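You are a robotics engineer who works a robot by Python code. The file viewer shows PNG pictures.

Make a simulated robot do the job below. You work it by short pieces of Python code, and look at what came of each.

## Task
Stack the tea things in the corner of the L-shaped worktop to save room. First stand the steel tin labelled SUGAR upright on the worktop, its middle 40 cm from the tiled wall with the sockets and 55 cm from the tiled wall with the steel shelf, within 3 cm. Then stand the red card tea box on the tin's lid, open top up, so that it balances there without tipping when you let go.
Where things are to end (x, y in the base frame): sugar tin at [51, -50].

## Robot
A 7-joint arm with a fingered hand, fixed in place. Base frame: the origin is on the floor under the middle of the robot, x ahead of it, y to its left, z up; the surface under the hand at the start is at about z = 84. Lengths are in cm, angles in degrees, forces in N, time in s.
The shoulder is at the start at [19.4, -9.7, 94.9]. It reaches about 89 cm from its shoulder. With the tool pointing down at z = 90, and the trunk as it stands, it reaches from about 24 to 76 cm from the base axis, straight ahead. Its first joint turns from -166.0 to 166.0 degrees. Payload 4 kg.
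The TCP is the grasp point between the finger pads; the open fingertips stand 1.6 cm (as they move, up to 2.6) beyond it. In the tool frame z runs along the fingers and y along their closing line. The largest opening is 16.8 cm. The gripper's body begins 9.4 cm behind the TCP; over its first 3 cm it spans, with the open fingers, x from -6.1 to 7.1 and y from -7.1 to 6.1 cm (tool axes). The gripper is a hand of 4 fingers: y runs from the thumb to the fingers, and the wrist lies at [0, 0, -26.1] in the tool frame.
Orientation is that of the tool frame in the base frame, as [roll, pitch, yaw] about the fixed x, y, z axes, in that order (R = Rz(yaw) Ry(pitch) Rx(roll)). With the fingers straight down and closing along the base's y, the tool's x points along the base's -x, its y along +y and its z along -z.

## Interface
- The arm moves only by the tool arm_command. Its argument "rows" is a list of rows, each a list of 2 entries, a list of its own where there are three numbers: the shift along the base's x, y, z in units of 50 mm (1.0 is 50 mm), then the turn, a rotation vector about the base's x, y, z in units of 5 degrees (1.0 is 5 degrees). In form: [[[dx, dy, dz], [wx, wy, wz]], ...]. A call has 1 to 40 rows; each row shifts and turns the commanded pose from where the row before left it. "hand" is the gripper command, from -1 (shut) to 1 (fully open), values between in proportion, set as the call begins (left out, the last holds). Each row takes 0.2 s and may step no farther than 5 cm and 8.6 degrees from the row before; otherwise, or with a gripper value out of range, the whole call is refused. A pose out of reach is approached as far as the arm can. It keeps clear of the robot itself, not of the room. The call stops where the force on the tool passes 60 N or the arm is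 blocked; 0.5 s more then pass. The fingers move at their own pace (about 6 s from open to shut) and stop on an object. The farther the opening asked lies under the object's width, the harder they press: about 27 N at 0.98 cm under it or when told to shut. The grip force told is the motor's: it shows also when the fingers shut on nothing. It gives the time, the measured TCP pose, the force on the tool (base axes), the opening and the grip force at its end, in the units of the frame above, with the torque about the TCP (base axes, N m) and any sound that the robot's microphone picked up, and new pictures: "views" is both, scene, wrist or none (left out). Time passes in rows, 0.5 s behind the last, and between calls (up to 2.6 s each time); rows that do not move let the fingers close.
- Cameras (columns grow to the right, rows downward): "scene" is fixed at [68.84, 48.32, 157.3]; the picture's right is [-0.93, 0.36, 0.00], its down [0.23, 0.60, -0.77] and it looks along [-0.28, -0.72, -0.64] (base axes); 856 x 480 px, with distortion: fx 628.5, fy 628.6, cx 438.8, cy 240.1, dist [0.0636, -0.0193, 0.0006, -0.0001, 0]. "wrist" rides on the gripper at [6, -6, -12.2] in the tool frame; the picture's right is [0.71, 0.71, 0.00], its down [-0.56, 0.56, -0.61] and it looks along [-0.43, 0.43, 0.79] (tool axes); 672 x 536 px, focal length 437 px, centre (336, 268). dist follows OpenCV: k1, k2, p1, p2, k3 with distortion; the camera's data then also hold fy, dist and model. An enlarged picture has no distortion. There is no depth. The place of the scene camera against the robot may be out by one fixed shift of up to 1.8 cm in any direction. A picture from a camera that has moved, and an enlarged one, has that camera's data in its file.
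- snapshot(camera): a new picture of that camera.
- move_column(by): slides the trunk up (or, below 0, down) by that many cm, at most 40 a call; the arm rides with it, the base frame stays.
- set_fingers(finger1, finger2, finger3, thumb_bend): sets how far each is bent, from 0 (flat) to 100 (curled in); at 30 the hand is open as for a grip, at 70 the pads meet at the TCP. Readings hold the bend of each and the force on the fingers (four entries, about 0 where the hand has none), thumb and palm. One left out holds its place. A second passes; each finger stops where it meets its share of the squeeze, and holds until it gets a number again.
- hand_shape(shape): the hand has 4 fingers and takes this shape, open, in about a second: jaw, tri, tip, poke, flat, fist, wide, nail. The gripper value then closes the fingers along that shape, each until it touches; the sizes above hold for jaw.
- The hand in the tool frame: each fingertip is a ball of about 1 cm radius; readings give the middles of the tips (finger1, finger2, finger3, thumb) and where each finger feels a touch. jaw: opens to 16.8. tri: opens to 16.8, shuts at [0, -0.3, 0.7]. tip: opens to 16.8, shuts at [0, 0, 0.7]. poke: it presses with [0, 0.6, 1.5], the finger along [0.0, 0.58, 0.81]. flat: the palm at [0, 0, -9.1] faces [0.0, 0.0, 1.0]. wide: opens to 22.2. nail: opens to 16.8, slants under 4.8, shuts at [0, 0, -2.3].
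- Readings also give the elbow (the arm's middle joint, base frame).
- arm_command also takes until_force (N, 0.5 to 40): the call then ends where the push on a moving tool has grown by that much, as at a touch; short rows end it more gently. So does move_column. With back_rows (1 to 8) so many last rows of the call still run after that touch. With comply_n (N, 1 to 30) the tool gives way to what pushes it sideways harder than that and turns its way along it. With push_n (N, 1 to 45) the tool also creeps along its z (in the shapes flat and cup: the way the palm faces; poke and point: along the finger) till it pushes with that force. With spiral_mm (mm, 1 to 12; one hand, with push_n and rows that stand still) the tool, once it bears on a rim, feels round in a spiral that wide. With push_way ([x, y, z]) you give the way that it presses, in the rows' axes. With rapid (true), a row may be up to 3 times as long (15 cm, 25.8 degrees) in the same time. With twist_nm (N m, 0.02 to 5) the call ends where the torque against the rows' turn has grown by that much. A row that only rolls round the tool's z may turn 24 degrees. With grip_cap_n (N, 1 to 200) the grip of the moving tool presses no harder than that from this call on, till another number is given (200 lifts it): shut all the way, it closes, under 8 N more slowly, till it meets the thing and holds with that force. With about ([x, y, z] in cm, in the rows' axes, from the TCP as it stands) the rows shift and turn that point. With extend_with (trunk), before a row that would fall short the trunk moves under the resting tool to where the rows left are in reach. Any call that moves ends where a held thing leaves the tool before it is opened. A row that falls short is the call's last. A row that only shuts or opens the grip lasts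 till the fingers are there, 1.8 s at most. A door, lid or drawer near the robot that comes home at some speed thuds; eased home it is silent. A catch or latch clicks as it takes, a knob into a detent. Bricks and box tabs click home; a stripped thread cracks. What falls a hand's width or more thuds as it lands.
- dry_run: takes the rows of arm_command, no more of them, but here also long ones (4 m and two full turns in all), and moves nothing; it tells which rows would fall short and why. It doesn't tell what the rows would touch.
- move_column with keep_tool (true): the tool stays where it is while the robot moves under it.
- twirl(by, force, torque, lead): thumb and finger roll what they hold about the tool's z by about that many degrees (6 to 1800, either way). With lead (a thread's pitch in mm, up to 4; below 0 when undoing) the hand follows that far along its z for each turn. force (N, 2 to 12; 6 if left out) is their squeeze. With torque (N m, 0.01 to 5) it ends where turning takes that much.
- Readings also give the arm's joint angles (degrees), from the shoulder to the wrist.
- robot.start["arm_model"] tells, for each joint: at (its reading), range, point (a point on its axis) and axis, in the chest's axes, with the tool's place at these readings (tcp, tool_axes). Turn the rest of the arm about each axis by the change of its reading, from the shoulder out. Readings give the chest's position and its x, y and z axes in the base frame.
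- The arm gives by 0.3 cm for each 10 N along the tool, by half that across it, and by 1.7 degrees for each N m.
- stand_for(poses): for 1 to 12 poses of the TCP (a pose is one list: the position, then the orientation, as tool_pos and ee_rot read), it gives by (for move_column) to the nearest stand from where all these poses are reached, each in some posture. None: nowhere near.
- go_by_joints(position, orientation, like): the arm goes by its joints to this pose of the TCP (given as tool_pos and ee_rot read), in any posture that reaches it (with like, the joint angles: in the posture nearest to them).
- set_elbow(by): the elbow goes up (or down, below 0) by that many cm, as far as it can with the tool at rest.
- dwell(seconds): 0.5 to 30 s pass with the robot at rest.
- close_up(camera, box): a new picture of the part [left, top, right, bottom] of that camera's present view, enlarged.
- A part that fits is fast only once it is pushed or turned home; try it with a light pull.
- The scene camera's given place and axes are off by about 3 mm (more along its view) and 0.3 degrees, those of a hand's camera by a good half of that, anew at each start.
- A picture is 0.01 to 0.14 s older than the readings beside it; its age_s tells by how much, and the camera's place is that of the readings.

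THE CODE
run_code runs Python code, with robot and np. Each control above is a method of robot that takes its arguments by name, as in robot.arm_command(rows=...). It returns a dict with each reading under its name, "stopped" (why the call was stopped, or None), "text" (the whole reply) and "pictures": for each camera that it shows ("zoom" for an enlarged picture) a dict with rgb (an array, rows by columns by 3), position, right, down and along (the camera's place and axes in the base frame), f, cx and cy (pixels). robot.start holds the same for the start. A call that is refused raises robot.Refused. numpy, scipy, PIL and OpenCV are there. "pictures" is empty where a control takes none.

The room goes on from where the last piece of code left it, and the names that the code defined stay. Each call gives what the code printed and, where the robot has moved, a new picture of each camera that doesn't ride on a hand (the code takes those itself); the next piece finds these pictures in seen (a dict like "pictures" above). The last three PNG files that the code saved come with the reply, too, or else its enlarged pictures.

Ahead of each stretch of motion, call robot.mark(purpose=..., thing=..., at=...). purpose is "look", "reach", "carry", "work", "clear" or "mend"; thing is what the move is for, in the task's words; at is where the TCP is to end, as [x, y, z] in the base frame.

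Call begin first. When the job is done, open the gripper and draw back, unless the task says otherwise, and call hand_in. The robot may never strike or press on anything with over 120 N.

Request:
begin()

```text
The code runs in /workdir/runs/start0.
t: 0.0
tool_pos: [49.04, -11.21, 108.47]
ee_rot: [180.0, 0.0, -180.0]
force: [-0.8, -0.5, 0.5]
moment: [0.04, -0.03, -0.01]
grip_width: 16.79
finger_force: 0.1
shape: jaw
bend: [30.0, 30.0, 30.0, 30.0]
finger forces: [0.0, 0.0, 0.0, 0.1, 0.0, 0.0]
fingertips: [[9.32, -0.03, 0.68], [-0.04, 9.29, 0.67], [-9.26, 0.12, 0.71], [-0.04, -9.3, 0.67]]
joint angles: [35.9, -33.1, -5.3, 92.0, 0.0, 93.3, -92.8]
elbow: [20.78, -9.96, 129.3]
trunk travel left (down, up): [-51.3, 7.7]
chest position: [-0.03, 0.01, 102.78]
chest axes: [[1.0, -0.0004, 0.0], [0.0004, 1.0, 0.0], [0.0, 0.0, 1.0]]
at 0 s; pictures: scene
```

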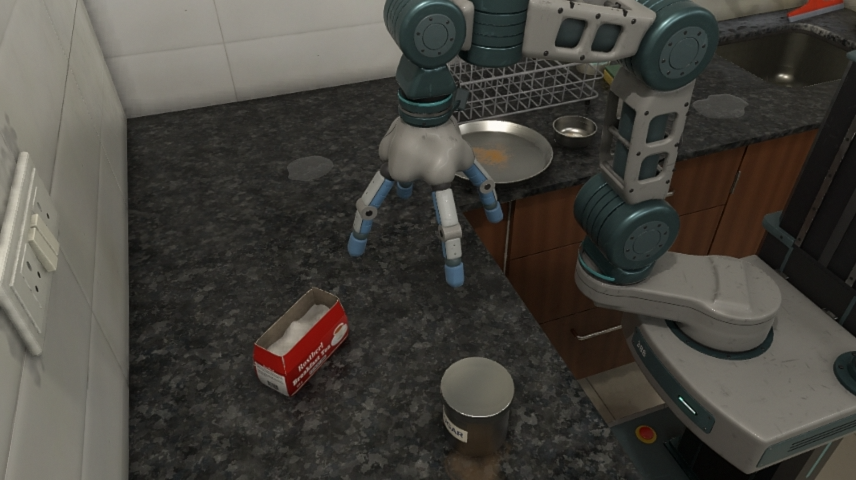

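```python
from PIL import Image
import json
s=robot.start
print({k:v for k,v in s.items() if k not in('pictures','text')})
r=robot.snapshot(camera='wrist')
w0=r['pictures']['wrist']
print({k:v for k,v in w0.items() if k!='rgb'})
Image.fromarray(w0['rgb']).save('w0.png')
r=robot.snapshot(camera='scene')
s0=r['pictures']['scene']
print({k:v for k,v in s0.items() if k!='rgb'})
z1=robot.close_up(camera='scene',box=[230,270,380,410])['pictures']['zoom']
z2=robot.close_up(camera='scene',box=[400,340,550,480])['pictures']['zoom']
Image.fromarray(z1['rgb']).save('z1.png');Image.fromarray(z2['rgb']).save('z2.png')
for z in (z1,z2): print(z['rgb'].shape,{k:v for k,v in z.items() if k!='rgb'})
```

```text
{'stopped': None, 't': 0.0, 'tool_pos': [49.04, -11.21, 108.47], 'ee_rot': [180.0, 0.0, -180.0], 'force': [-0.8, -0.5, 0.5], 'moment': [0.04, -0.03, -0.01], 'grip_width': 16.79, 'finger_force': 0.1, 'shape': 'jaw', 'bend': [30.0, 30.0, 30.0, 30.0], 'finger forces': [0.0, 0.0, 0.0, 0.1, 0.0, 0.0], 'fingertips': [[9.32, -0.03, 0.68], [-0.04, 9.29, 0.67], [-9.26, 0.12, 0.71], [-0.04, -9.3, 0.67]], 'joint angles': [35.9, -33.1, -5.3, 92.0, 0.0, 93.3, -92.8], 'elbow': [20.78, -9.96, 129.3], 'trunk travel left (down, up)': [-51.3, 7.7], 'chest position': [-0.03, 0.01, 102.78], 'chest axes': [[1.0, -0.0004, 0.0], [0.0004, 1.0, 0.0], [0.0, 0.0, 1.0]], 'arm_model': {'at': [35.92, -33.15, -5.31, 91.98, 0.03, 93.32, -92.79], 'range': [[-164.0, 164.0], [-135.0, 135.0], [-84.0, 118.0], [2.0, 147.0], [-84.0, 84.0], [-115.0, 115.0], [-172.0, 172.0]], 'point': [[6.0, 0.0, -15.97], [19.44, -9.74, -7.97], [19.44, -9.74, 0.01], [20.59, -9.8, 26.45], [41.48, -10.81, 31.27], [48.94, -11.17, 31.7], [48.95, -11.17, 24.7]], 'axis': [[0.0, 0.0, -1.0], [0.0, 0.0, -1.0], [0.0485, 0.9988, 0.0], [0.0485, 0.9988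, 0.0], [0.0579, -0.0028, -0.9983], [0.0489, 0.9988, 0.0], [0.0001, 0.0, -1.0]], 'slides': [False, False, False, False, False, False, False], 'tcp': [48.95, -11.17, 5.62], 'tool_axes': [[-1.0, 0.0003, -0.0001], [0.0003, 1.0, 0.0], [0.0001, 0.0, -1.0]]}}
{'position': array([ 42.94, -17.21, 120.71]), 'right': array([-7.065e-01,  7.077e-01,  4.000e-04]), 'down': array([0.559 , 0.5576, 0.6137]), 'along': array([ 0.434 ,  0.4338, -0.7896]), 'f': 437.2, 'cx': 336.0, 'cy': 268.0, 'age_s': 0.036}
{'position': array([ 68.84,  48.32, 157.3 ]), 'right': array([-0.9333,  0.359 ,  0.    ]), 'down': array([ 0.2291,  0.5956, -0.7699]), 'along': array([-0.2764, -0.7186, -0.6381]), 'f': 628.5, 'cx': 438.8, 'cy': 240.1, 'fy': 628.6, 'dist': array([ 0.0636, -0.0193,  0.0006, -0.0001,  0.    ]), 'model': 'radial', 'age_s': 0.054}
(479, 856, 3) {'position': array([ 68.84,  48.32, 157.3 ]), 'right': array([-0.9333,  0.359 ,  0.    ]), 'down': array([ 0.2291,  0.5956, -0.7699]), 'along': array([-0.2764, -0.7186, -0.6381]), 'f': 2162.6, 'cx': 885.3, 'cy': -102.2, 'age_s': 0.054}
(479, 856, 3) {'position': array([ 68.84,  48.32, 157.3 ]), 'right': array([-0.9333,  0.359 ,  0.    ]), 'down': array([ 0.2291,  0.5956, -0.7699]), 'along': array([-0.2764, -0.7186, -0.6381]), 'f': 2180.2, 'cx': 302.9, 'cy': -345.2, 'age_s': 0.054}
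at 0 s; pictures: w0.png, z1.png, z2.png
```

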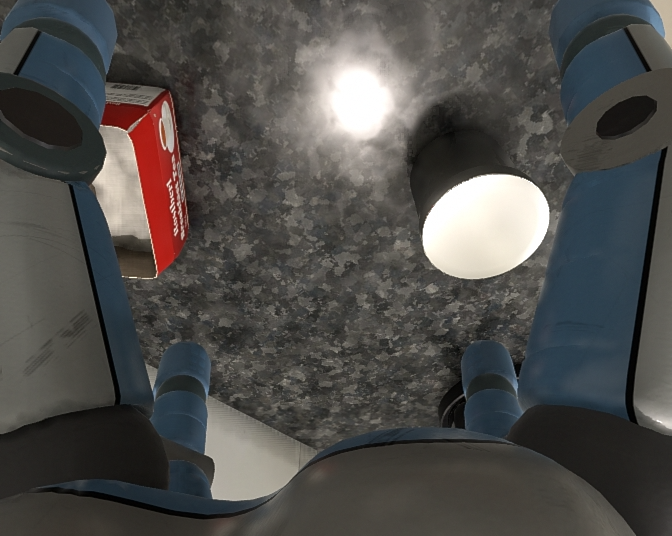

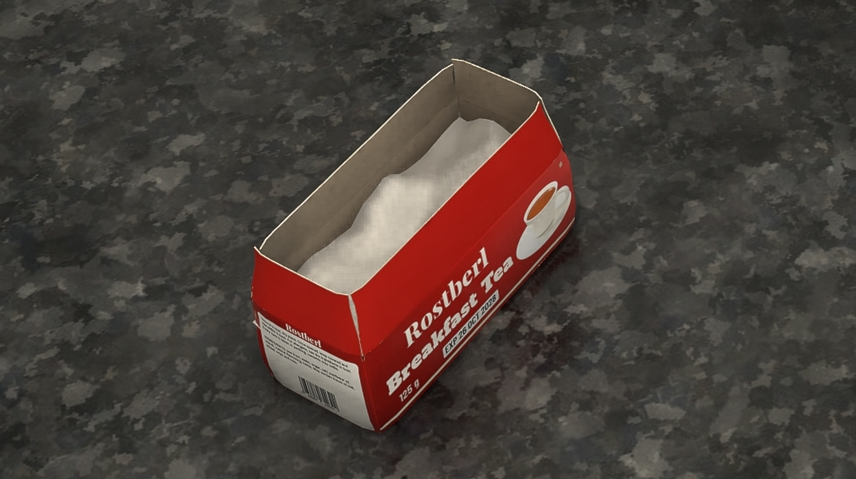

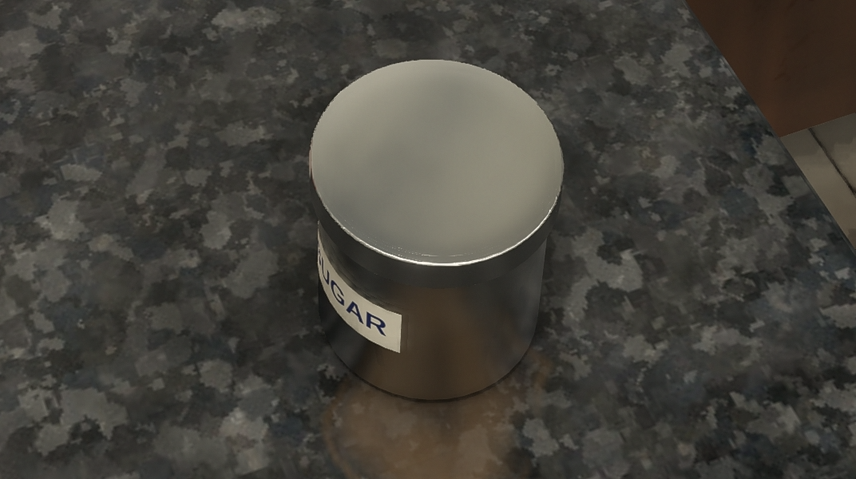

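```python
z3=robot.close_up(camera='wrist',box=[390,110,570,290])['pictures']['zoom']
z4=robot.close_up(camera='wrist',box=[40,70,260,290])['pictures']['zoom']
z5=robot.close_up(camera='scene',box=[320,150,540,300])['pictures']['zoom']
for n,z in (('z3',z3),('z4',z4),('z5',z5)):
    Image.fromarray(z['rgb']).save(n+'.png');print(z['rgb'].shape,{k:v for k,v in z.items() if k!='rgb'})
```

```text
(536, 672, 3) {'position': array([ 42.94, -17.21, 120.71]), 'right': array([-7.065e-01,  7.077e-01,  4.000e-04]), 'down': array([0.559 , 0.5576, 0.6137]), 'along': array([ 0.434 ,  0.4338, -0.7896]), 'f': 1301.8, 'cx': -92.8, 'cy': 470.5, 'age_s': 0.036}
(536, 672, 3) {'position': array([ 42.94, -17.21, 120.71]), 'right': array([-7.065e-01,  7.077e-01,  4.000e-04]), 'down': array([0.559 , 0.5576, 0.6137]), 'along': array([ 0.434 ,  0.4338, -0.7896]), 'f': 1065.1, 'cx': 789.2, 'cy': 482.4, 'age_s': 0.036}
(479, 856, 3) {'position': array([ 68.84,  48.32, 157.3 ]), 'right': array([-0.9333,  0.359 ,  0.    ]), 'down': array([ 0.2291,  0.5956, -0.7699]), 'along': array([-0.2764, -0.7186, -0.6381]), 'f': 2010.2, 'cx': 455.9, 'cy': 287.7, 'age_s': 0.054}
at 0 s; pictures: z3.png, z4.png, z5.png
```

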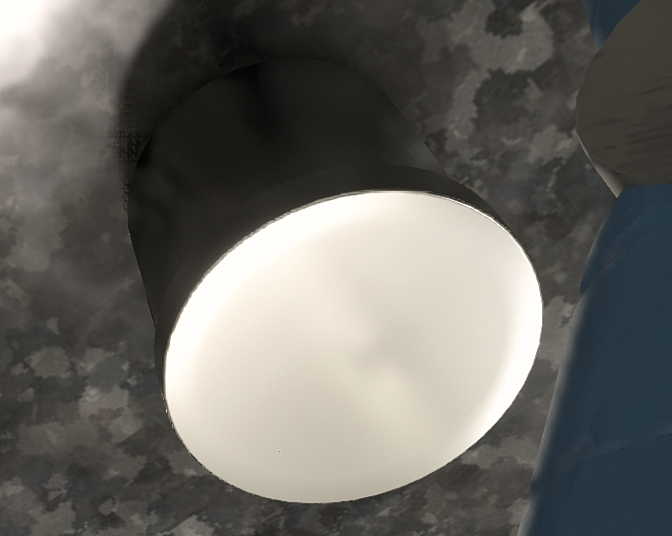

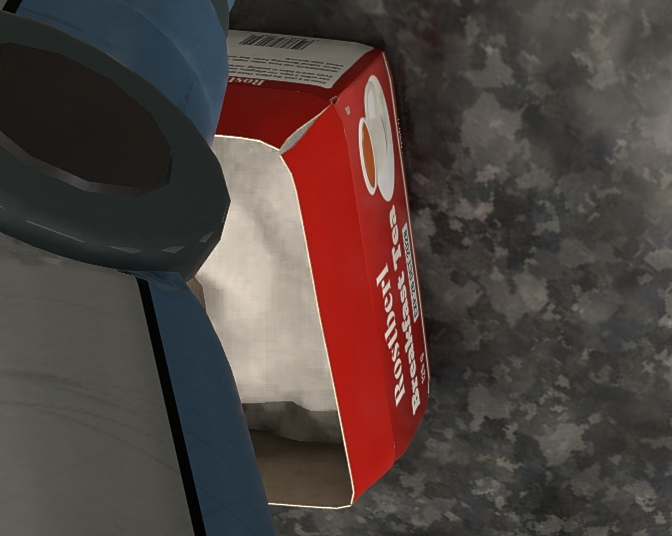

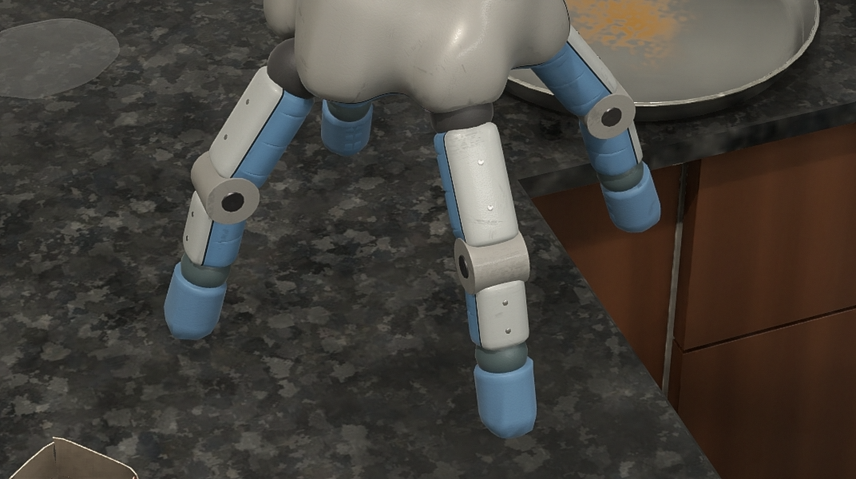

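```python
import cv2
from scipy.optimize import least_squares
from scipy.spatial.transform import Rotation as Rot
def ray(c,u,v):
    x=(u-c['cx'])/c['f'];y=(v-c['cy'])/c.get('fy',c['f'])
    if 'dist' in c and c['dist'] is not None:
        K=np.array([[c['f'],0,c['cx']],[0,c['fy'],c['cy']],[0,0,1]])
        x,y=cv2.undistortPoints(np.array([[[u,v]]],float),K,np.array(c['dist']))[0,0]
    d=np.array(c['right'])*x+np.array(c['down'])*y+np.array(c['along'])
    return d/np.linalg.norm(d)
def proj(c,P,sh=0):
    P=np.atleast_2d(P)-(np.array(c['position'])+sh)
    x=P@c['right']/(P@c['along']);y=P@c['down']/(P@c['along'])
    if 'dist' in c:
        k1,k2,p1,p2,k3=c['dist'];r2=x*x+y*y;q=1+k1*r2+k2*r2*r2
        x,y=x*q+2*p1*x*y+p2*(r2+2*x*x),y*q+p1*(r2+2*y*y)+2*p2*x*y
    return np.c_[x*c['f']+c['cx'],y*c.get('fy',c['f'])+c['cy']]
def hit(c,u,v,z,sh=0):
    d=ray(c,u,v);p=np.array(c['position'])+sh
    return p+d*(z-p[2])/d[2]
def tri(obs):
    A=np.zeros((3,3));b=np.zeros(3)
    for p,d in obs:
        M=np.eye(3)-np.outer(d,d);A+=M;b+=M@p
    X=np.linalg.solve(A,b)
    return X,[np.linalg.norm(np.cross(X-p,d)) for p,d in obs]
R0=Rot.from_euler('xyz',s['ee_rot'],degrees=True).as_matrix()
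tips=np.array(s['tool_pos'])+np.array(s['fingertips'])@R0.T
print(tips, proj(z5,tips))
# lid edge
lw=[(165,375),(180,318),(220,262),(280,217),(340,195),(400,190),(460,201),(510,235),(537,280),(541,330),(520,390),(480,437),(420,479),(360,499),(300,502),(240,489),(195,457),(172,420)]
ls=[(311,160),(320,118),(350,85),(390,65),(432,59),(480,67),(525,92),(555,130),(564,168),(555,208),(525,240),(485,259),(440,265),(395,258),(350,235),(320,198)]
def circ(P):
    A=np.c_[2*P[:,:2],np.ones(len(P))];b=(P[:,:2]**2).sum(1);x=np.linalg.lstsq(A,b,rcond=None)[0]
    r=np.sqrt(x[2]+x[0]**2+x[1]**2);return x[:2].round(2),r.round(2),(np.linalg.norm(P[:,:2]-x[:2],axis=1)-r).std().round(3)
for z in (91,92,93,94,95,96):
    print(z,circ(np.array([hit(z3,*p,z) for p in lw])),circ(np.array([hit(z2,*p,z) for p in ls])))
```

```text
[[ 39.72 -11.24 107.79]
 [ 49.08  -1.92 107.8 ]
 [ 58.3  -11.09 107.76]
 [ 49.08 -20.51 107.8 ]] [[597.2185151  189.49343223]
 [467.05290198 388.2810673 ]
 [156.74697262 296.5912783 ]
 [310.25181578 115.46523768]]
91 (array([48.1 ,  4.93]), np.float64(5.0), np.float64(0.022)) (array([46.01,  2.88]), np.float64(4.71), np.float64(0.022))
92 (array([47.93,  4.19]), np.float64(4.83), np.float64(0.022)) (array([46.35,  3.56]), np.float64(4.64), np.float64(0.022))
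93 (array([47.76,  3.44]), np.float64(4.66), np.float64(0.021)) (array([46.7 ,  4.25]), np.float64(4.57), np.float64(0.022))
94 (array([47.58,  2.7 ]), np.float64(4.49), np.float64(0.02)) (array([47.04,  4.94]), np.float64(4.5), np.float64(0.021))
95 (array([47.41,  1.95]), np.float64(4.33), np.float64(0.019)) (array([47.39,  5.62]), np.float64(4.43), np.float64(0.021))
96 (array([47.23,  1.21]), np.float64(4.16), np.float64(0.019)) (array([47.73,  6.31]), np.float64(4.35), np.float64(0.021))
at 0 s; pictures: none, as the robot has not moved
```

```python
def ortho(c,x0,x1,y0,y1,z,res=0.05,sh=0):
    xs=np.arange(x0,x1,res);ys=np.arange(y0,y1,res)
    X,Y=np.meshgrid(xs,ys)
    uv=proj(c,np.c_[X.ravel(),Y.ravel(),np.full(X.size,z)],sh).astype(np.float32)
    return cv2.remap(c['rgb'],uv[:,0].reshape(X.shape),uv[:,1].reshape(X.shape),cv2.INTER_CUBIC)
z6=robot.close_up(camera='scene',box=[230,290,520,470])['pictures']['zoom']
z7=robot.close_up(camera='wrist',box=[170,90,520,400])['pictures']['zoom']
sh0=np.array([1.15,-0.92,0.54])
a=ortho(z6,40,80,-20,15,84,sh=sh0);b=ortho(z7,40,80,-20,15,84)
Image.fromarray(np.clip(np.hstack([a*2.0,b*1.5]),0,255).astype(np.uint8)).save('o.png')
```

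```text
at 0 s; pictures: o.png
```

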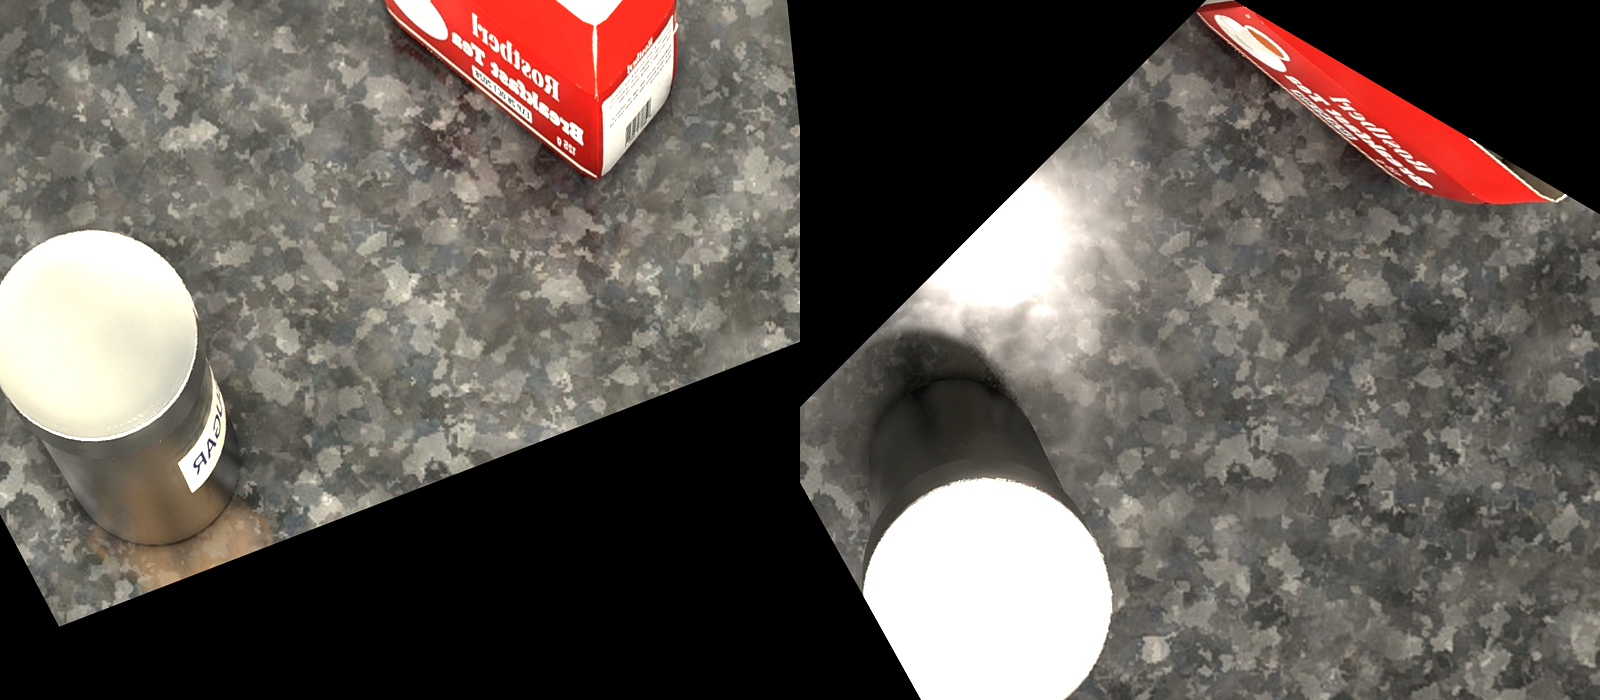

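```python
def hp(im):
    g=cv2.cvtColor(im,cv2.COLOR_RGB2GRAY).astype(np.float32);g=np.log(g+5)
    return cv2.GaussianBlur(g,(0,0),1.5)-cv2.GaussianBlur(g,(0,0),15)
A,B=hp(a),hp(b)
M=[]
for v in range(60,560,50):
  for u in range(260,740,50):
    t=A[v-35:v+35,u-35:u+35];S=B[v-55:v+55,u-55:u+55]
    if (a[v-35:v+35,u-35:u+35].sum(2)==0).any() or (b[v-55:v+55,u-55:u+55].sum(2)==0).any(): continue
    m=cv2.matchTemplate(S,t,cv2.TM_CCOEFF_NORMED);_,mx,_,l=cv2.minMaxLoc(m)
    if mx>0.75:
        du,dv=l[0]-20,l[1]-20
        M.append((proj(z6,[40+u*.05,-20+v*.05,84],sh0)[0],proj(z7,[40+(u+du)*.05,-20+(v+dv)*.05,84])[0]))
        print((u,v,du,dv,round(mx,2)),end=' ')
def adj(c,p):
    c=dict(c);Rr=Rot.from_rotvec(np.radians(p[3:6])).as_matrix()
    c['position']=np.array(c['position'])+p[:3]
    for k in('right','down','along'): c[k]=Rr@np.array(c[k])
    return c
boxc=[((352,294),(353,503)),((540,99),(282,153)),((563,150),(335,101)),((361,358),(394,462)),((560,164),(347,111)),((541,202),(367,156))]
tipo=np.array([(634,207),(506,410),(192,314),(345,131)])
def res(p):
    ps,pw=p[:6],p[6:12];zt=p[12];cx,cy,cz,r=p[13:17]
    o=[ps[:3]/1.2,ps[3:]/0.25,pw[:3]/0.15,pw[3:]/0.17,[(zt-84)/0.5]]
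    o.append(((proj(adj(z5,ps),tips)-tipo)/4).ravel())
    c6,c7=adj(z6,ps),adj(z7,pw)
    for m1,m2 in M: o.append((hit(c6,*m1,zt)-hit(c7,*m2,zt))[:2]/0.06)
    for c,L in((adj(z3,pw),lw),(adj(z2,ps),ls)):
        o.append([(np.linalg.norm(hit(c,*q,cz)[:2]-[cx,cy])-r)/0.05 for q in L])
    c1,c4=adj(z1,ps),adj(z4,pw)
    for q1,q2 in boxc:
        o.append([sum(tri([(c1['position'],ray(c1,*q1)),(c4['position'],ray(c4,*q2))])[1])/0.1])
    return np.concatenate(o)
p0=np.r_[sh0,np.zeros(9),84,47.7,3,93.5,4.5]
F=least_squares(res,p0);P=F.x;print('\n',P.round(2),F.cost,np.sqrt(np.diag(np.linalg.inv(F.jac.T@F.jac))).round(2))
ps,pw,zt=P[:6],P[6:12],P[12]
c1,c4=adj(z1,ps),adj(z4,pw)
for q1,q2 in boxc+[((378,431),(428,405)),((575,222),(385,52))]:
    X,e=tri([(c1['position'],ray(c1,*q1)),(c4['position'],ray(c4,*q2))]);print(q1,X.round(2),np.round(e,2))
cs=adj(s0,ps)
for q in [(127,118),(129,300),(128,470),(300,93),(395,78),(310,167),(465,215),(552,155),(500,183),(456,150),(640,470)]: print(q,hit(cs,*q,zt).round(1))
print(proj(cs,[[51,-50,zt],[51,-50,zt+9.5]]))
```

```text
(410, 110, 4, -1, 0.94) (460, 110, 5, -1, 0.89) (360, 160, 3, -1, 0.9) (410, 160, 4, -1, 0.97) (460, 160, 4, -1, 0.97) (510, 160, 5, 0, 0.86) (360, 210, 3, 0, 0.93) (410, 210, 3, 0, 0.97) (460, 210, 4, 0, 0.99) (510, 210, 5, 0, 0.97) (560, 210, 5, 1, 0.95) (310, 260, 2, 0, 0.8) (360, 260, 3, 0, 0.97) (410, 260, 3, 0, 0.97) (460, 260, 4, 1, 0.98) (510, 260, 4, 1, 0.98) (560, 260, 5, 1, 0.99) (610, 260, 5, 1, 0.98) (660, 260, 6, 2, 0.99) (710, 260, 7, 2, 0.99) (310, 310, 2, 0, 0.76) (360, 310, 2, 0, 0.93) (410, 310, 3, 1, 0.99) (460, 310, 3, 1, 0.98) (510, 310, 4, 1, 0.97) (560, 310, 5, 2, 0.99) (610, 310, 5, 2, 0.99) (660, 310, 5, 2, 0.99) (710, 310, 6, 3, 0.95) (310, 360, 1, 1, 0.92) (360, 360, 2, 1, 0.92) (410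, 360, 2, 2, 0.97) (460, 360, 3, 2, 0.98) (510, 360, 3, 2, 0.99) (560, 360, 4, 2, 0.99) (310, 410, 1, 1, 0.9) (360, 410, 2, 2, 0.96) (410, 410, 2, 2, 0.99) (460, 410, 2, 2, 0.94) (310, 460, 1, 2, 0.93) 
 [ 8.600e-01 -5.300e-01  6.400e-01 -1.500e-01 -1.000e-01  2.700e-01
  9.000e-02  5.000e-02 -1.500e-01  9.000e-02  1.100e-01 -9.000e-02
  8.407e+01  4.774e+01  3.180e+00  9.333e+01  4.590e+00] 10.220472888164476 [0.27 0.4  0.38 0.15 0.13 0.15 0.1  0.13 0.12 0.14 0.1  0.14 0.23 0.09
 0.15 0.17 0.03]
(352, 294) [ 69.74 -11.5   92.13] [0.02 0.02]
(540, 99) [ 60.27 -19.34  92.18] [0.01 0.01]
(563, 150) [ 59.65 -19.23  88.95] [0.04 0.04]
(361, 358) [ 69.95 -10.86  89.  ] [0.03 0.03]
(560, 164) [ 59.91 -18.86  88.52] [0.03 0.03]
(541, 202) [ 61.14 -17.71  87.72] [0.03 0.03]
(378, 431) [ 70.05 -10.55  84.75] [0.05 0.05]
(575, 222) [ 59.57 -19.21  84.25] [0.04 0.04]
(127, 118) [  91.1 -104.9   84.1]
(129, 300) [ 91.  -39.7  84.1]
(128, 470) [91.  -7.4 84.1]
(300, 93) [  50.3 -103.9   84.1]
(395, 78) [  25.  -103.7   84.1]
(310, 167) [ 55.2 -68.8  84.1]
(465, 215) [ 30.7 -41.3  84.1]
(552, 155) [  4.5 -54.5  84.1]
(500, 183) [ 19.7 -48.8  84.1]
(456, 150) [ 23.4 -64.1  84.1]
(640, 470) [30.6 15.9 84.1]
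[[351.54786354 212.16743255]
 [346.83111407 171.14530299]]
at 0 s; pictures: none, as the robot has not moved
```

```python
c5=adj(z5,ps)
def hity(c,u,v,y):
    d=ray(c,u,v);p=c['position'];return p+d*(y-p[1])/d[1]
for q in [(295,65),(222,187),(205,265),(192,314)]: print('finger3',(hity(c5,*q,-11.15)-s['tool_pos']).round(2))
T=np.array([hit(c1,*q,92.15) for q in [(352,294),(540,98),(453,61),(256,249)]]);print(T.round(2),T.mean(0))
print([np.linalg.norm(T[i]-T[(i+1)%4]).round(2) for i in range(4)],np.degrees(np.arctan2(*(T[0]-T[1])[1::-1])),np.degrees(np.arctan2(*(T[3]-T[2])[1::-1])))
print('fold',hit(c1,253,308,89).round(2),hit(c1,361,358,89).round(2),'bottom',hit(c1,378,431,zt).round(2),hit(c1,275,378,zt).round(2))
c2=adj(z2,ps)
print('tin foot',circ(np.array([hit(c2,*q,zt) for q in [(326,343),(352,374),(390,394),(436,401),(480,392),(515,367),(535,335)]])))
print('dark thing',hit(adj(w0,pw),445,405,zt))
print(robot.stand_for(poses=[[47.7,3.2,89,180,0,180],[51,-50,89,180,0,180],[66.7,-17.4,88,180,0,-141],[51,-50,104,180,0,180],[66.7,-17.4,104,180,0,-141]]))
z8=robot.close_up(camera='scene',box=[250,120,480,270])['pictures']['zoom']
im=z8['rgb'].copy();th=np.linspace(0,6.28,60)
for q in proj(adj(z8,ps),np.c_[51+4.5*np.cos(th),-50+4.5*np.sin(th),np.full(60,zt)]): cv2.circle(im,tuple(int(t) for t in q),1,(0,255,0),-1)
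Image.fromarray(im).save('z8.png')
```

```text
finger3 [4.6  0.06 9.66]
finger3 [7.68 0.06 5.02]
finger3 [8.62 0.06 1.58]
finger3 [ 9.32  0.06 -0.64]
[[ 69.73 -11.46  92.15]
 [ 60.26 -19.44  92.15]
 [ 63.27 -23.04  92.15]
 [ 72.91 -15.15  92.15]] [ 66.53938128 -17.27324202  92.15      ]
[np.float64(12.38), np.float64(4.7), np.float64(12.46), np.float64(4.87)] 40.10532509397933 39.318532791047545
fold [ 73.63 -15.    89.  ] [ 69.97 -10.88  89.  ] bottom [ 70.01 -11.05  84.07] [ 73.59 -15.32  84.07]
tin foot (array([47.69,  2.92]), np.float64(4.4), np.float64(0.011))
dark thing [69.51144773 30.84985388 84.06824037]
{'stopped': None, 'text': 'by: None', 'by': None, 'pictures': {}}
at 0 s; pictures: scene, z8.png
```

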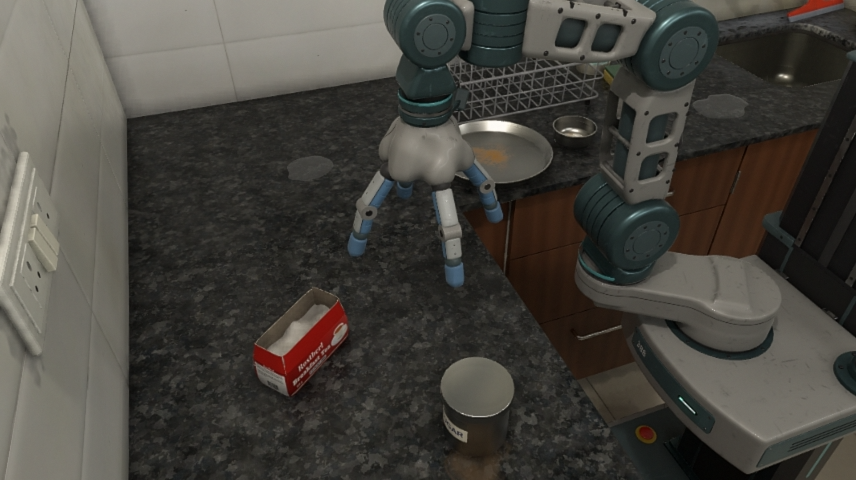

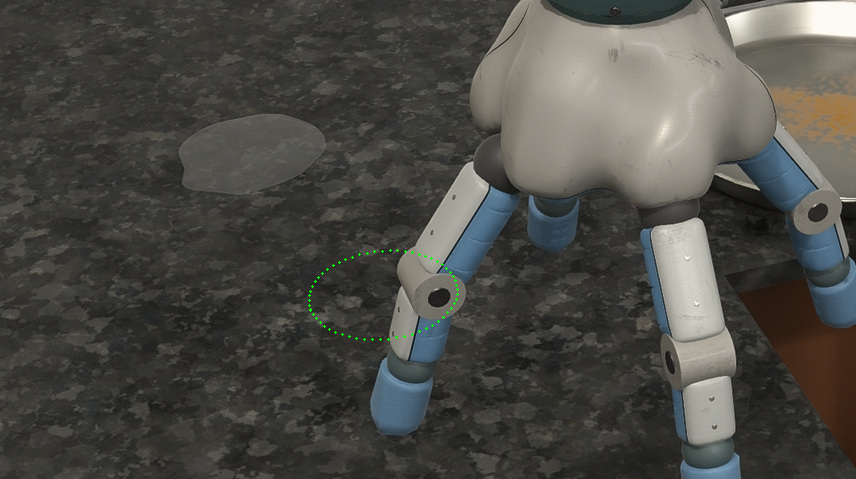

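```python
for p in [[47.7,3.2,89,180,0,180],[51,-50,89,180,0,180],[51,-50,96,180,0,180],[66.7,-17.4,88,180,0,-141],[51,-50,98,180,0,180],[51,-50,104,180,0,180],[51,-50,108,180,0,180],[66.7,-17.4,104,180,0,-141]]:
    print(p,robot.stand_for(poses=[p])['text'])
def longrows(p0,wps):
    rows=[];p=np.array(p0,float)
    for w in wps:
        rows.append([list((np.array(w[:3])-p)/5),[0,0,w[3]/5]]);p=np.array(w[:3],float)
    return rows
print(robot.dry_run(rows=longrows(s['tool_pos'],[[47.7,3.1,99,0],[47.7,3.1,89.5,0],[47.7,3.1,95,0],[51,-50,95,0],[51,-50,89.5,0],[51,-50,98,0],[66.6,-17.3,98,39],[66.6,-17.3,88,0],[66.6,-17.3,101,0],[51,-50,101,-39],[51,-50,97.5,0],[51,-50,106,0]]))['text'])
```

```text
[47.7, 3.2, 89, 180, 0, 180] by: 0.0
[51, -50, 89, 180, 0, 180] by: 0.0
[51, -50, 96, 180, 0, 180] by: 0.0
[66.7, -17.4, 88, 180, 0, -141] by: 0.0
[51, -50, 98, 180, 0, 180] by: 0.0
[51, -50, 104, 180, 0, 180] by: None
[51, -50, 108, 180, 0, 180] by: None
[66.7, -17.4, 104, 180, 0, -141] by: 0.0
would fall short: row 10, 12 (row 10: the arm can't take that pose from this posture; short by 2.3 cm and 2.0 degrees; no clear posture reaches the last pose from here; it does with the tool turned by [-15.0, 0.0, 0.0] degrees about the base axes; with extend_with the robot looks for a place from which the rows are in reach)
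fingertips at the last pose, as now bent (base frame): [[41.6, -50.0, 105.4], [50.9, -40.7, 105.4], [60.2, -50.0, 105.4], [50.9, -59.3, 105.4]]
at 0 s; pictures: scene
```

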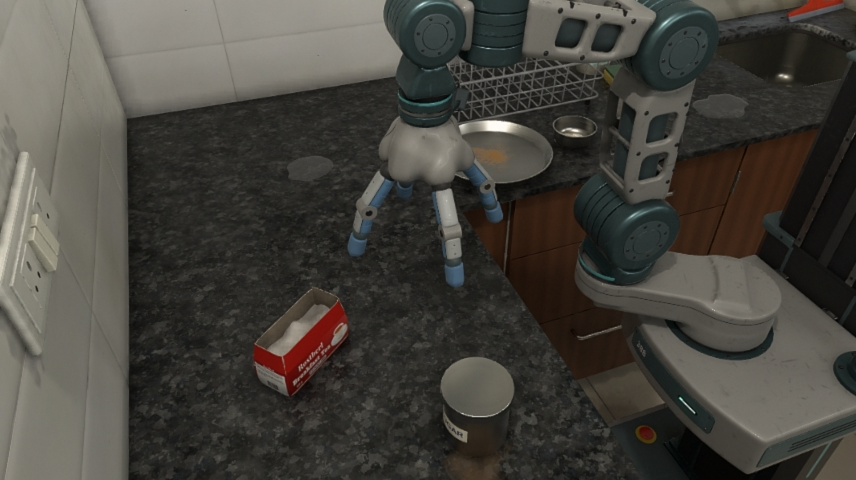

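```python
def show(r):
    print({k:r[k] for k in r if k not in('pictures','text','chest axes','arm_model')})
def path_rows(p0,wps,rot=(0,0,0),blend=4.0,vmax=3.5,acc=1.0,rspan=(0,1),vend=0.4):
    # polyline with rounded corners, eased speed; rot = total rotation vector (deg) spread over rspan of the way
    pts=[np.array(p0,float)]+[np.array(w,float) for w in wps];C=[pts[0]]
    bl=np.broadcast_to(blend,(max(len(pts)-2,1),))
    for i in range(1,len(pts)-1):
        a,b,c=pts[i-1:i+2];la,lc=np.linalg.norm(b-a),np.linalg.norm(c-b)
        ra=min(bl[i-1],la*(0.9 if i==1 else .5));rc=min(bl[i-1],lc*(0.9 if i==len(pts)-2 else .5))
        q0=b+(a-b)/la*ra;q1=b+(c-b)/lc*rc
        C+=[(1-t)**2*q0+2*t*(1-t)*b+t*t*q1 for t in np.linspace(0,1,15)]
    C.append(pts[-1]);C=np.array(C);S=np.r_[0,np.cumsum(np.linalg.norm(np.diff(C,axis=0),axis=1))];L=S[-1]
    ss=np.linspace(0,L,600);v=np.minimum(vmax,np.minimum(np.sqrt(.16+2*acc*ss),np.sqrt(vend**2+2*acc*.6*(L-ss))))
    tt=np.r_[0,np.cumsum(np.diff(ss)/(.5*(v[1:]+v[:-1])))];n=int(np.ceil(tt[-1]))
    sk=np.interp(np.linspace(0,tt[-1],n+1),tt,ss);Q=np.c_[[np.interp(sk,S,C[:,k]) for k in range(3)]].T
    f=np.clip((sk/L-rspan[0])/(rspan[1]-rspan[0]),0,1)
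    return [[[float(x) for x in d/5],[float(x) for x in np.array(rot)*df/5]] for d,df in zip(np.diff(Q,axis=0),np.diff(f))],Q
Z=[[0,0,0],[0,0,0]]
tin=[47.72,3.1]
rows,Q=path_rows(s['tool_pos'],[tin+[100.5],tin+[90]],blend=4)
print(Q.round(1))
robot.mark(purpose='reach',thing='sugar tin',at=tin+[90])
r=robot.arm_command(rows=rows,hand=0.45,views='wrist');show(r)
w1=r['pictures']['wrist'];Image.fromarray(w1['rgb']).save('w1.png')
z=robot.close_up(camera='scene',box=[380,300,580,480])['pictures']['zoom'];Image.fromarray(z['rgb']).save('z.png')
```

```text
[[ 49.  -11.2 108.5]
 [ 49.  -10.5 108.1]
 [ 48.8  -9.1 107.3]
 [ 48.6  -6.9 106. ]
 [ 48.4  -4.1 104.5]
 [ 48.1  -1.2 102.9]
 [ 47.9   1.4 101.1]
 [ 47.7   2.9  98.3]
 [ 47.7   3.1  95.6]
 [ 47.7   3.1  93.4]
 [ 47.7   3.1  91.8]
 [ 47.7   3.1  90.6]
 [ 47.7   3.1  90. ]]
{'stopped': None, 't': 2.8, 'tool_pos': [47.72, 3.16, 90.21], 'ee_rot': [180.0, -0.1, -180.0], 'force': [-0.1, -0.1, -0.4], 'moment': [-0.01, 0.0, -0.01], 'grip_width': 12.17, 'finger_force': 0.1, 'shape': 'jaw', 'bend': [41.0, 41.0, 41.0, 41.0], 'finger forces': [0.1, 0.0, 0.0, 0.0, 0.1, 0.0], 'fingertips': [[7.07, 0.02, 0.61], [0.03, 7.11, 0.59], [-7.15, -0.01, 0.56], [0.02, -7.14, 0.74]], 'joint angles': [22.5, -42.4, -3.0, 127.0, 0.0, 56.0, -70.0], 'elbow': [23.28, -5.49, 129.29], "joints allow a turn about the tool's z of": [270.0, -100.0], 'trunk travel left (down, up)': [-51.3, 7.7], 'chest position': [-0.02, 0.01, 102.78]}
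at 3 s; pictures: scene, w1.png, z.png
```

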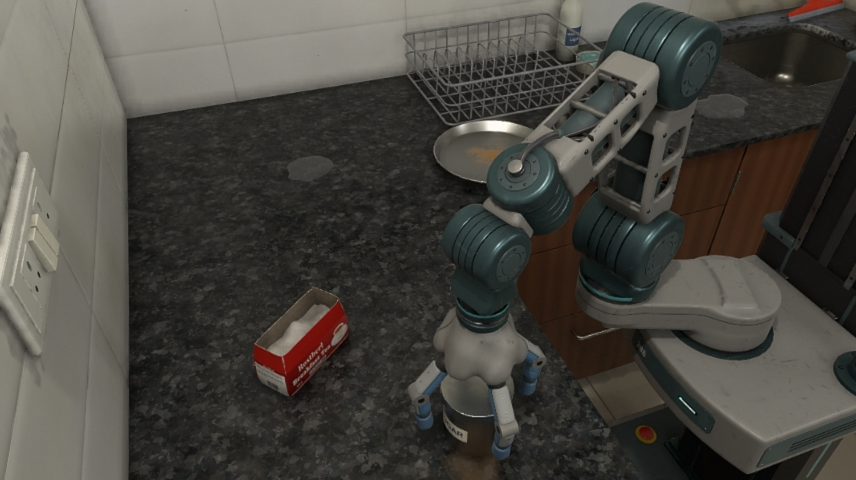

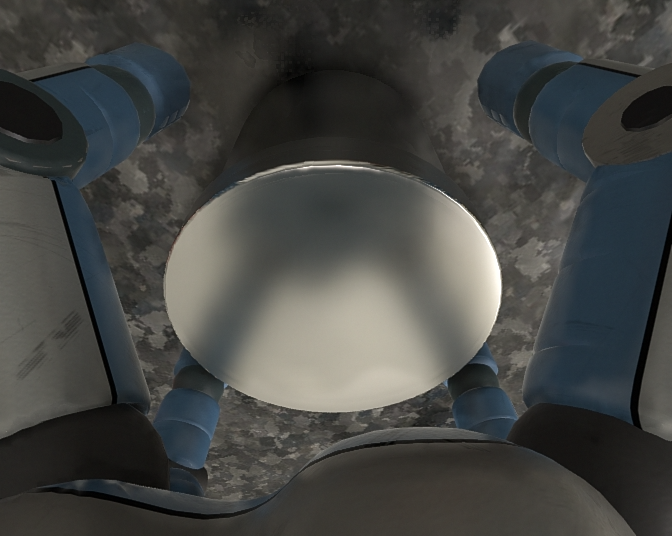

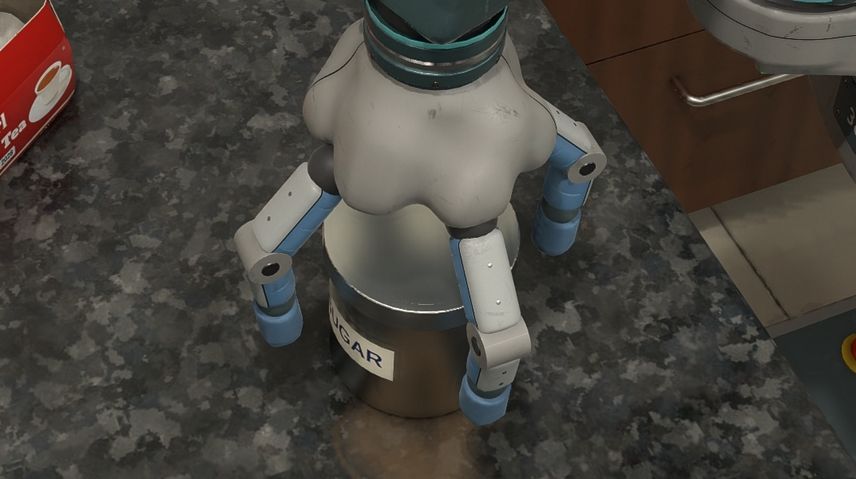

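```python
r=robot.arm_command(rows=[Z],hand=-1,grip_cap_n=22,views='wrist');show(r)
w2=r['pictures']['wrist'];Image.fromarray(w2['rgb']).save('w2.png')
```

```text
{'stopped': None, 't': 5.0, 'tool_pos': [47.73, 3.16, 90.22], 'ee_rot': [180.0, 0.0, 179.9], 'force': [0.3, -0.4, 0.5], 'mean force': [0.14, -0.12, -0.01], 'moment': [0.02, 0.01, 0.01], 'grip_width': 7.96, 'finger_force': 22.0, 'shape': 'jaw', 'bend': [51.0, 51.0, 51.0, 51.0], 'finger forces': [19.6, 19.2, 19.3, 0.0, 20.3, 0.0], 'fingertips': [[4.86, 0.01, 0.61], [-0.01, 4.88, 0.54], [-4.97, 0.02, 0.62], [0.0, -4.84, 0.65]], 'touch': [[4.2, 0.08, 0.53], [0.05, 4.16, 0.62], [-4.45, 0.15, 0.68], [-0.02, -4.16, 0.69]], 'joint angles': [22.5, -42.4, -3.0, 127.0, -0.1, 56.0, -70.0], 'elbow': [23.28, -5.49, 129.29], "joints allow a turn about the tool's z of": [270.0, -100.0], 'trunk travel left (down, up)': [-51.3, 7.7], 'chest position': [-0.02, 0.01, 102.78]}
at 5 s; pictures: scene, w2.png
```

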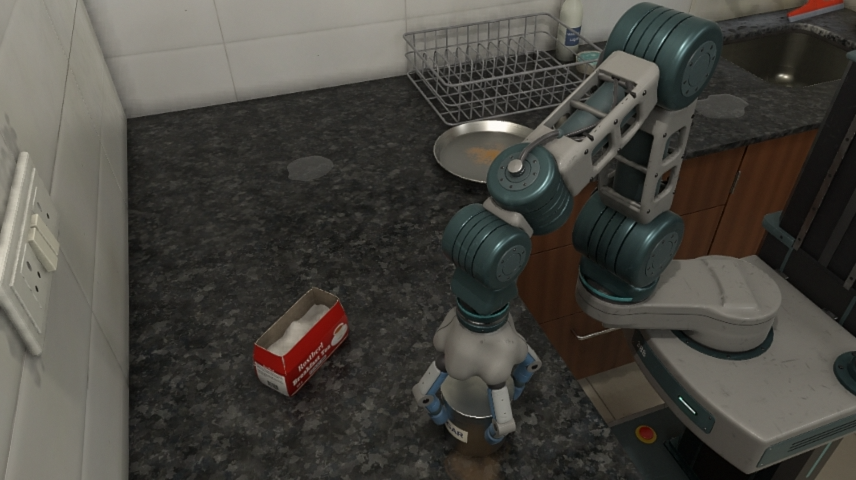

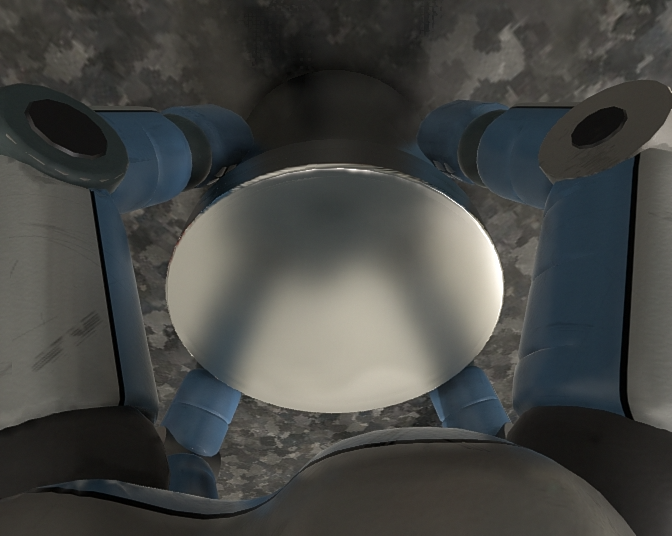

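```python
robot.mark(purpose='carry',thing='sugar tin',at=[51,-50,90.2])
r=robot.move_column(by=7.0);show(r)
print(robot.dry_run(rows=longrows(r['tool_pos'],[[51,-50,95,0],[51,-50,90.2,0],[51,-50,98,0],[66.6,-17.3,98,39],[66.6,-17.3,88,0],[66.6,-17.3,101,0],[51,-50,101,-39],[51,-50,97.5,0],[51,-50,105,0]]))['text'])
w3=robot.snapshot(camera='wrist')['pictures']['wrist'];Image.fromarray(w3['rgb']).save('w3.png')
```

```text
{'stopped': None, 't': 6.4, 'tool_pos': [47.61, 3.09, 97.22], 'ee_rot': [180.0, 0.0, -180.0], 'force': [0.0, 0.0, -1.1], 'moment': [0.02, 0.02, -0.01], 'grip_width': 7.96, 'finger_force': 22.5, 'shape': 'jaw', 'bend': [51.0, 51.0, 51.0, 51.0], 'finger forces': [19.7, 19.2, 19.4, 0.0, 20.1, 0.0], 'fingertips': [[4.86, 0.01, 0.61], [-0.01, 4.88, 0.54], [-4.97, 0.02, 0.62], [0.0, -4.84, 0.65]], 'touch': [[4.16, 0.0, 0.64], [0.08, 4.17, 0.67], [-4.39, 0.08, 0.54], [0.03, -4.04, 0.53]], 'joint angles': [23.1, -43.2, -2.9, 126.8, 0.0, 56.1, -69.9], 'elbow': [23.48, -5.64, 136.2], 'trunk travel left (down, up)': [-58.3, 0.7], 'chest position': [0.03, 0.05, 109.84]}
every row is in reach
fingertips at the last pose, as now bent (base frame): [[46.1, -49.9, 104.4], [51.0, -45.0, 104.4], [56.0, -49.9, 104.4], [51.0, -54.7, 104.4]]
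at 6 s; pictures: scene, w3.png
```

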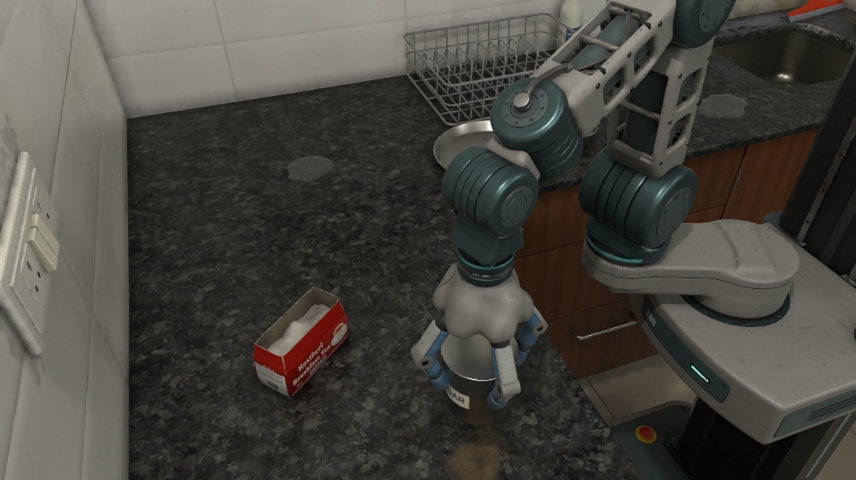

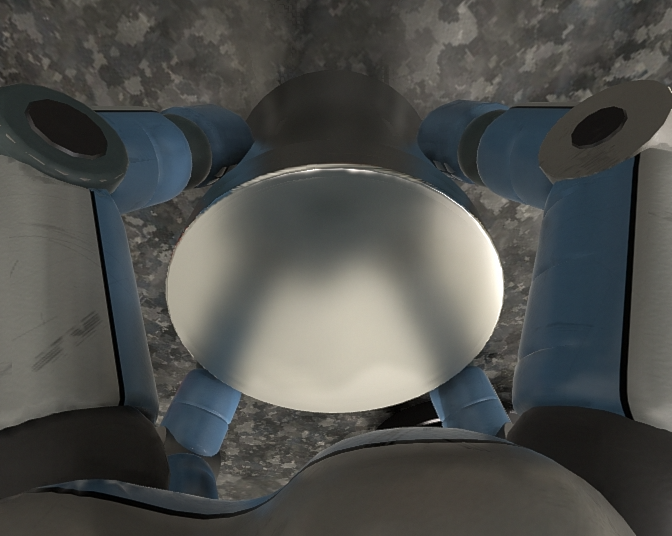

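```python
rows,Q=path_rows(r['tool_pos'],[[51,-50,96],[51,-50,91.1]],blend=6)
print(len(rows),Q[-8:].round(1))
r=robot.arm_command(rows=rows);show(r)
if r['stopped'] is None:
    e=np.array([51,-50])-r['tool_pos'][:2]
    rows=[[[float(e[0])/5,float(e[1])/5,-0.3/5],[0,0,0]]]+[[[0,0,-0.2/5],[0,0,0]]]*7
    r=robot.arm_command(rows=rows,until_force=3,views='wrist');show(r)
    w4=r['pictures']['wrist'];Image.fromarray(w4['rgb']).save('w4.png')
z=robot.close_up(camera='scene',box=[270,120,440,250])['pictures']['zoom'];Image.fromarray(z['rgb']).save('z.png')
```

```text
20 [[ 50.2 -36.9  96.3]
 [ 50.4 -40.3  96.2]
 [ 50.6 -43.8  96.1]
 [ 50.8 -46.8  95.8]
 [ 50.9 -48.9  94.6]
 [ 51.  -49.8  93. ]
 [ 51.  -50.   91.8]
 [ 51.  -50.   91.1]]
{'stopped': None, 't': 10.9, 'tool_pos': [50.78, -49.8, 90.96], 'ee_rot': [180.0, 0.0, -180.0], 'force': [-0.5, -0.1, -2.1], 'moment': [-0.01, 0.04, 0.0], 'grip_width': 7.96, 'finger_force': 21.5, 'shape': 'jaw', 'bend': [51.0, 51.0, 51.0, 51.0], 'finger forces': [20.1, 19.5, 20.0, 0.1, 19.7, 0.0], 'fingertips': [[4.86, 0.01, 0.61], [-0.01, 4.88, 0.54], [-4.97, 0.02, 0.62], [0.0, -4.84, 0.65]], 'touch': [[4.21, -0.01, 0.5], [-0.01, 4.15, 0.58], [-4.41, 0.1, 0.63], [-0.03, -4.19, 0.61]], 'joint angles': [55.7, -10.1, 50.5, 60.1, 0.0, 69.5, -135.5], 'elbow': [31.1, -29.41, 123.82], "joints allow a turn about the tool's z of": [360.0, -40.0], 'trunk travel left (down, up)': [-58.3, 0.7], 'chest position': [0.03, 0.04, 109.84]}
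{'stopped': "stopped in row 6: the force on the tool changed by as much as was asked; the commanded pose now lies on the row's line, as far along as the tool got", 't': 12.6, 'tool_pos': [51.14, -50.19, 90.26], 'ee_rot': [179.9, 0.0, -180.0], 'force': [-0.7, -0.5, -1.5], 'moment': [0.01, 0.01, -0.01], 'grip_width': 7.96, 'finger_force': 22.1, 'shape': 'jaw', 'bend': [51.0, 51.0, 51.0, 51.0], 'finger forces': [20.1, 20.0, 20.1, 0.0, 19.5, 0.0], 'fingertips': [[4.86, 0.01, 0.61], [-0.01, 4.88, 0.54], [-4.97, 0.02, 0.62], [0.0, -4.84, 0.65]], 'touch': [[4.23, -0.05, 0.66], [0.03, 4.21, 0.62], [-4.56, -0.07, 0.64], [0.0, -4.2, 0.54]], 'joint angles': [55.3, -9.7, 52.4, 58.3, -0.1, 69.3, -135.5], 'elbow': [31.56, -29.84, 122.8], "joints allow a turn about the tool's z of": [360.0, -40.0], 'trunk travel left (down, up)': [-58.3, 0.7], 'chest position': [0.04, 0.03, 109.84], 'stopped in row 6': "the force on the tool changed by as much as was asked; the commanded pose now lies on the row's line, as far along as the tool got"}
at 13 s; pictures: scene, w4.png, z.png
```

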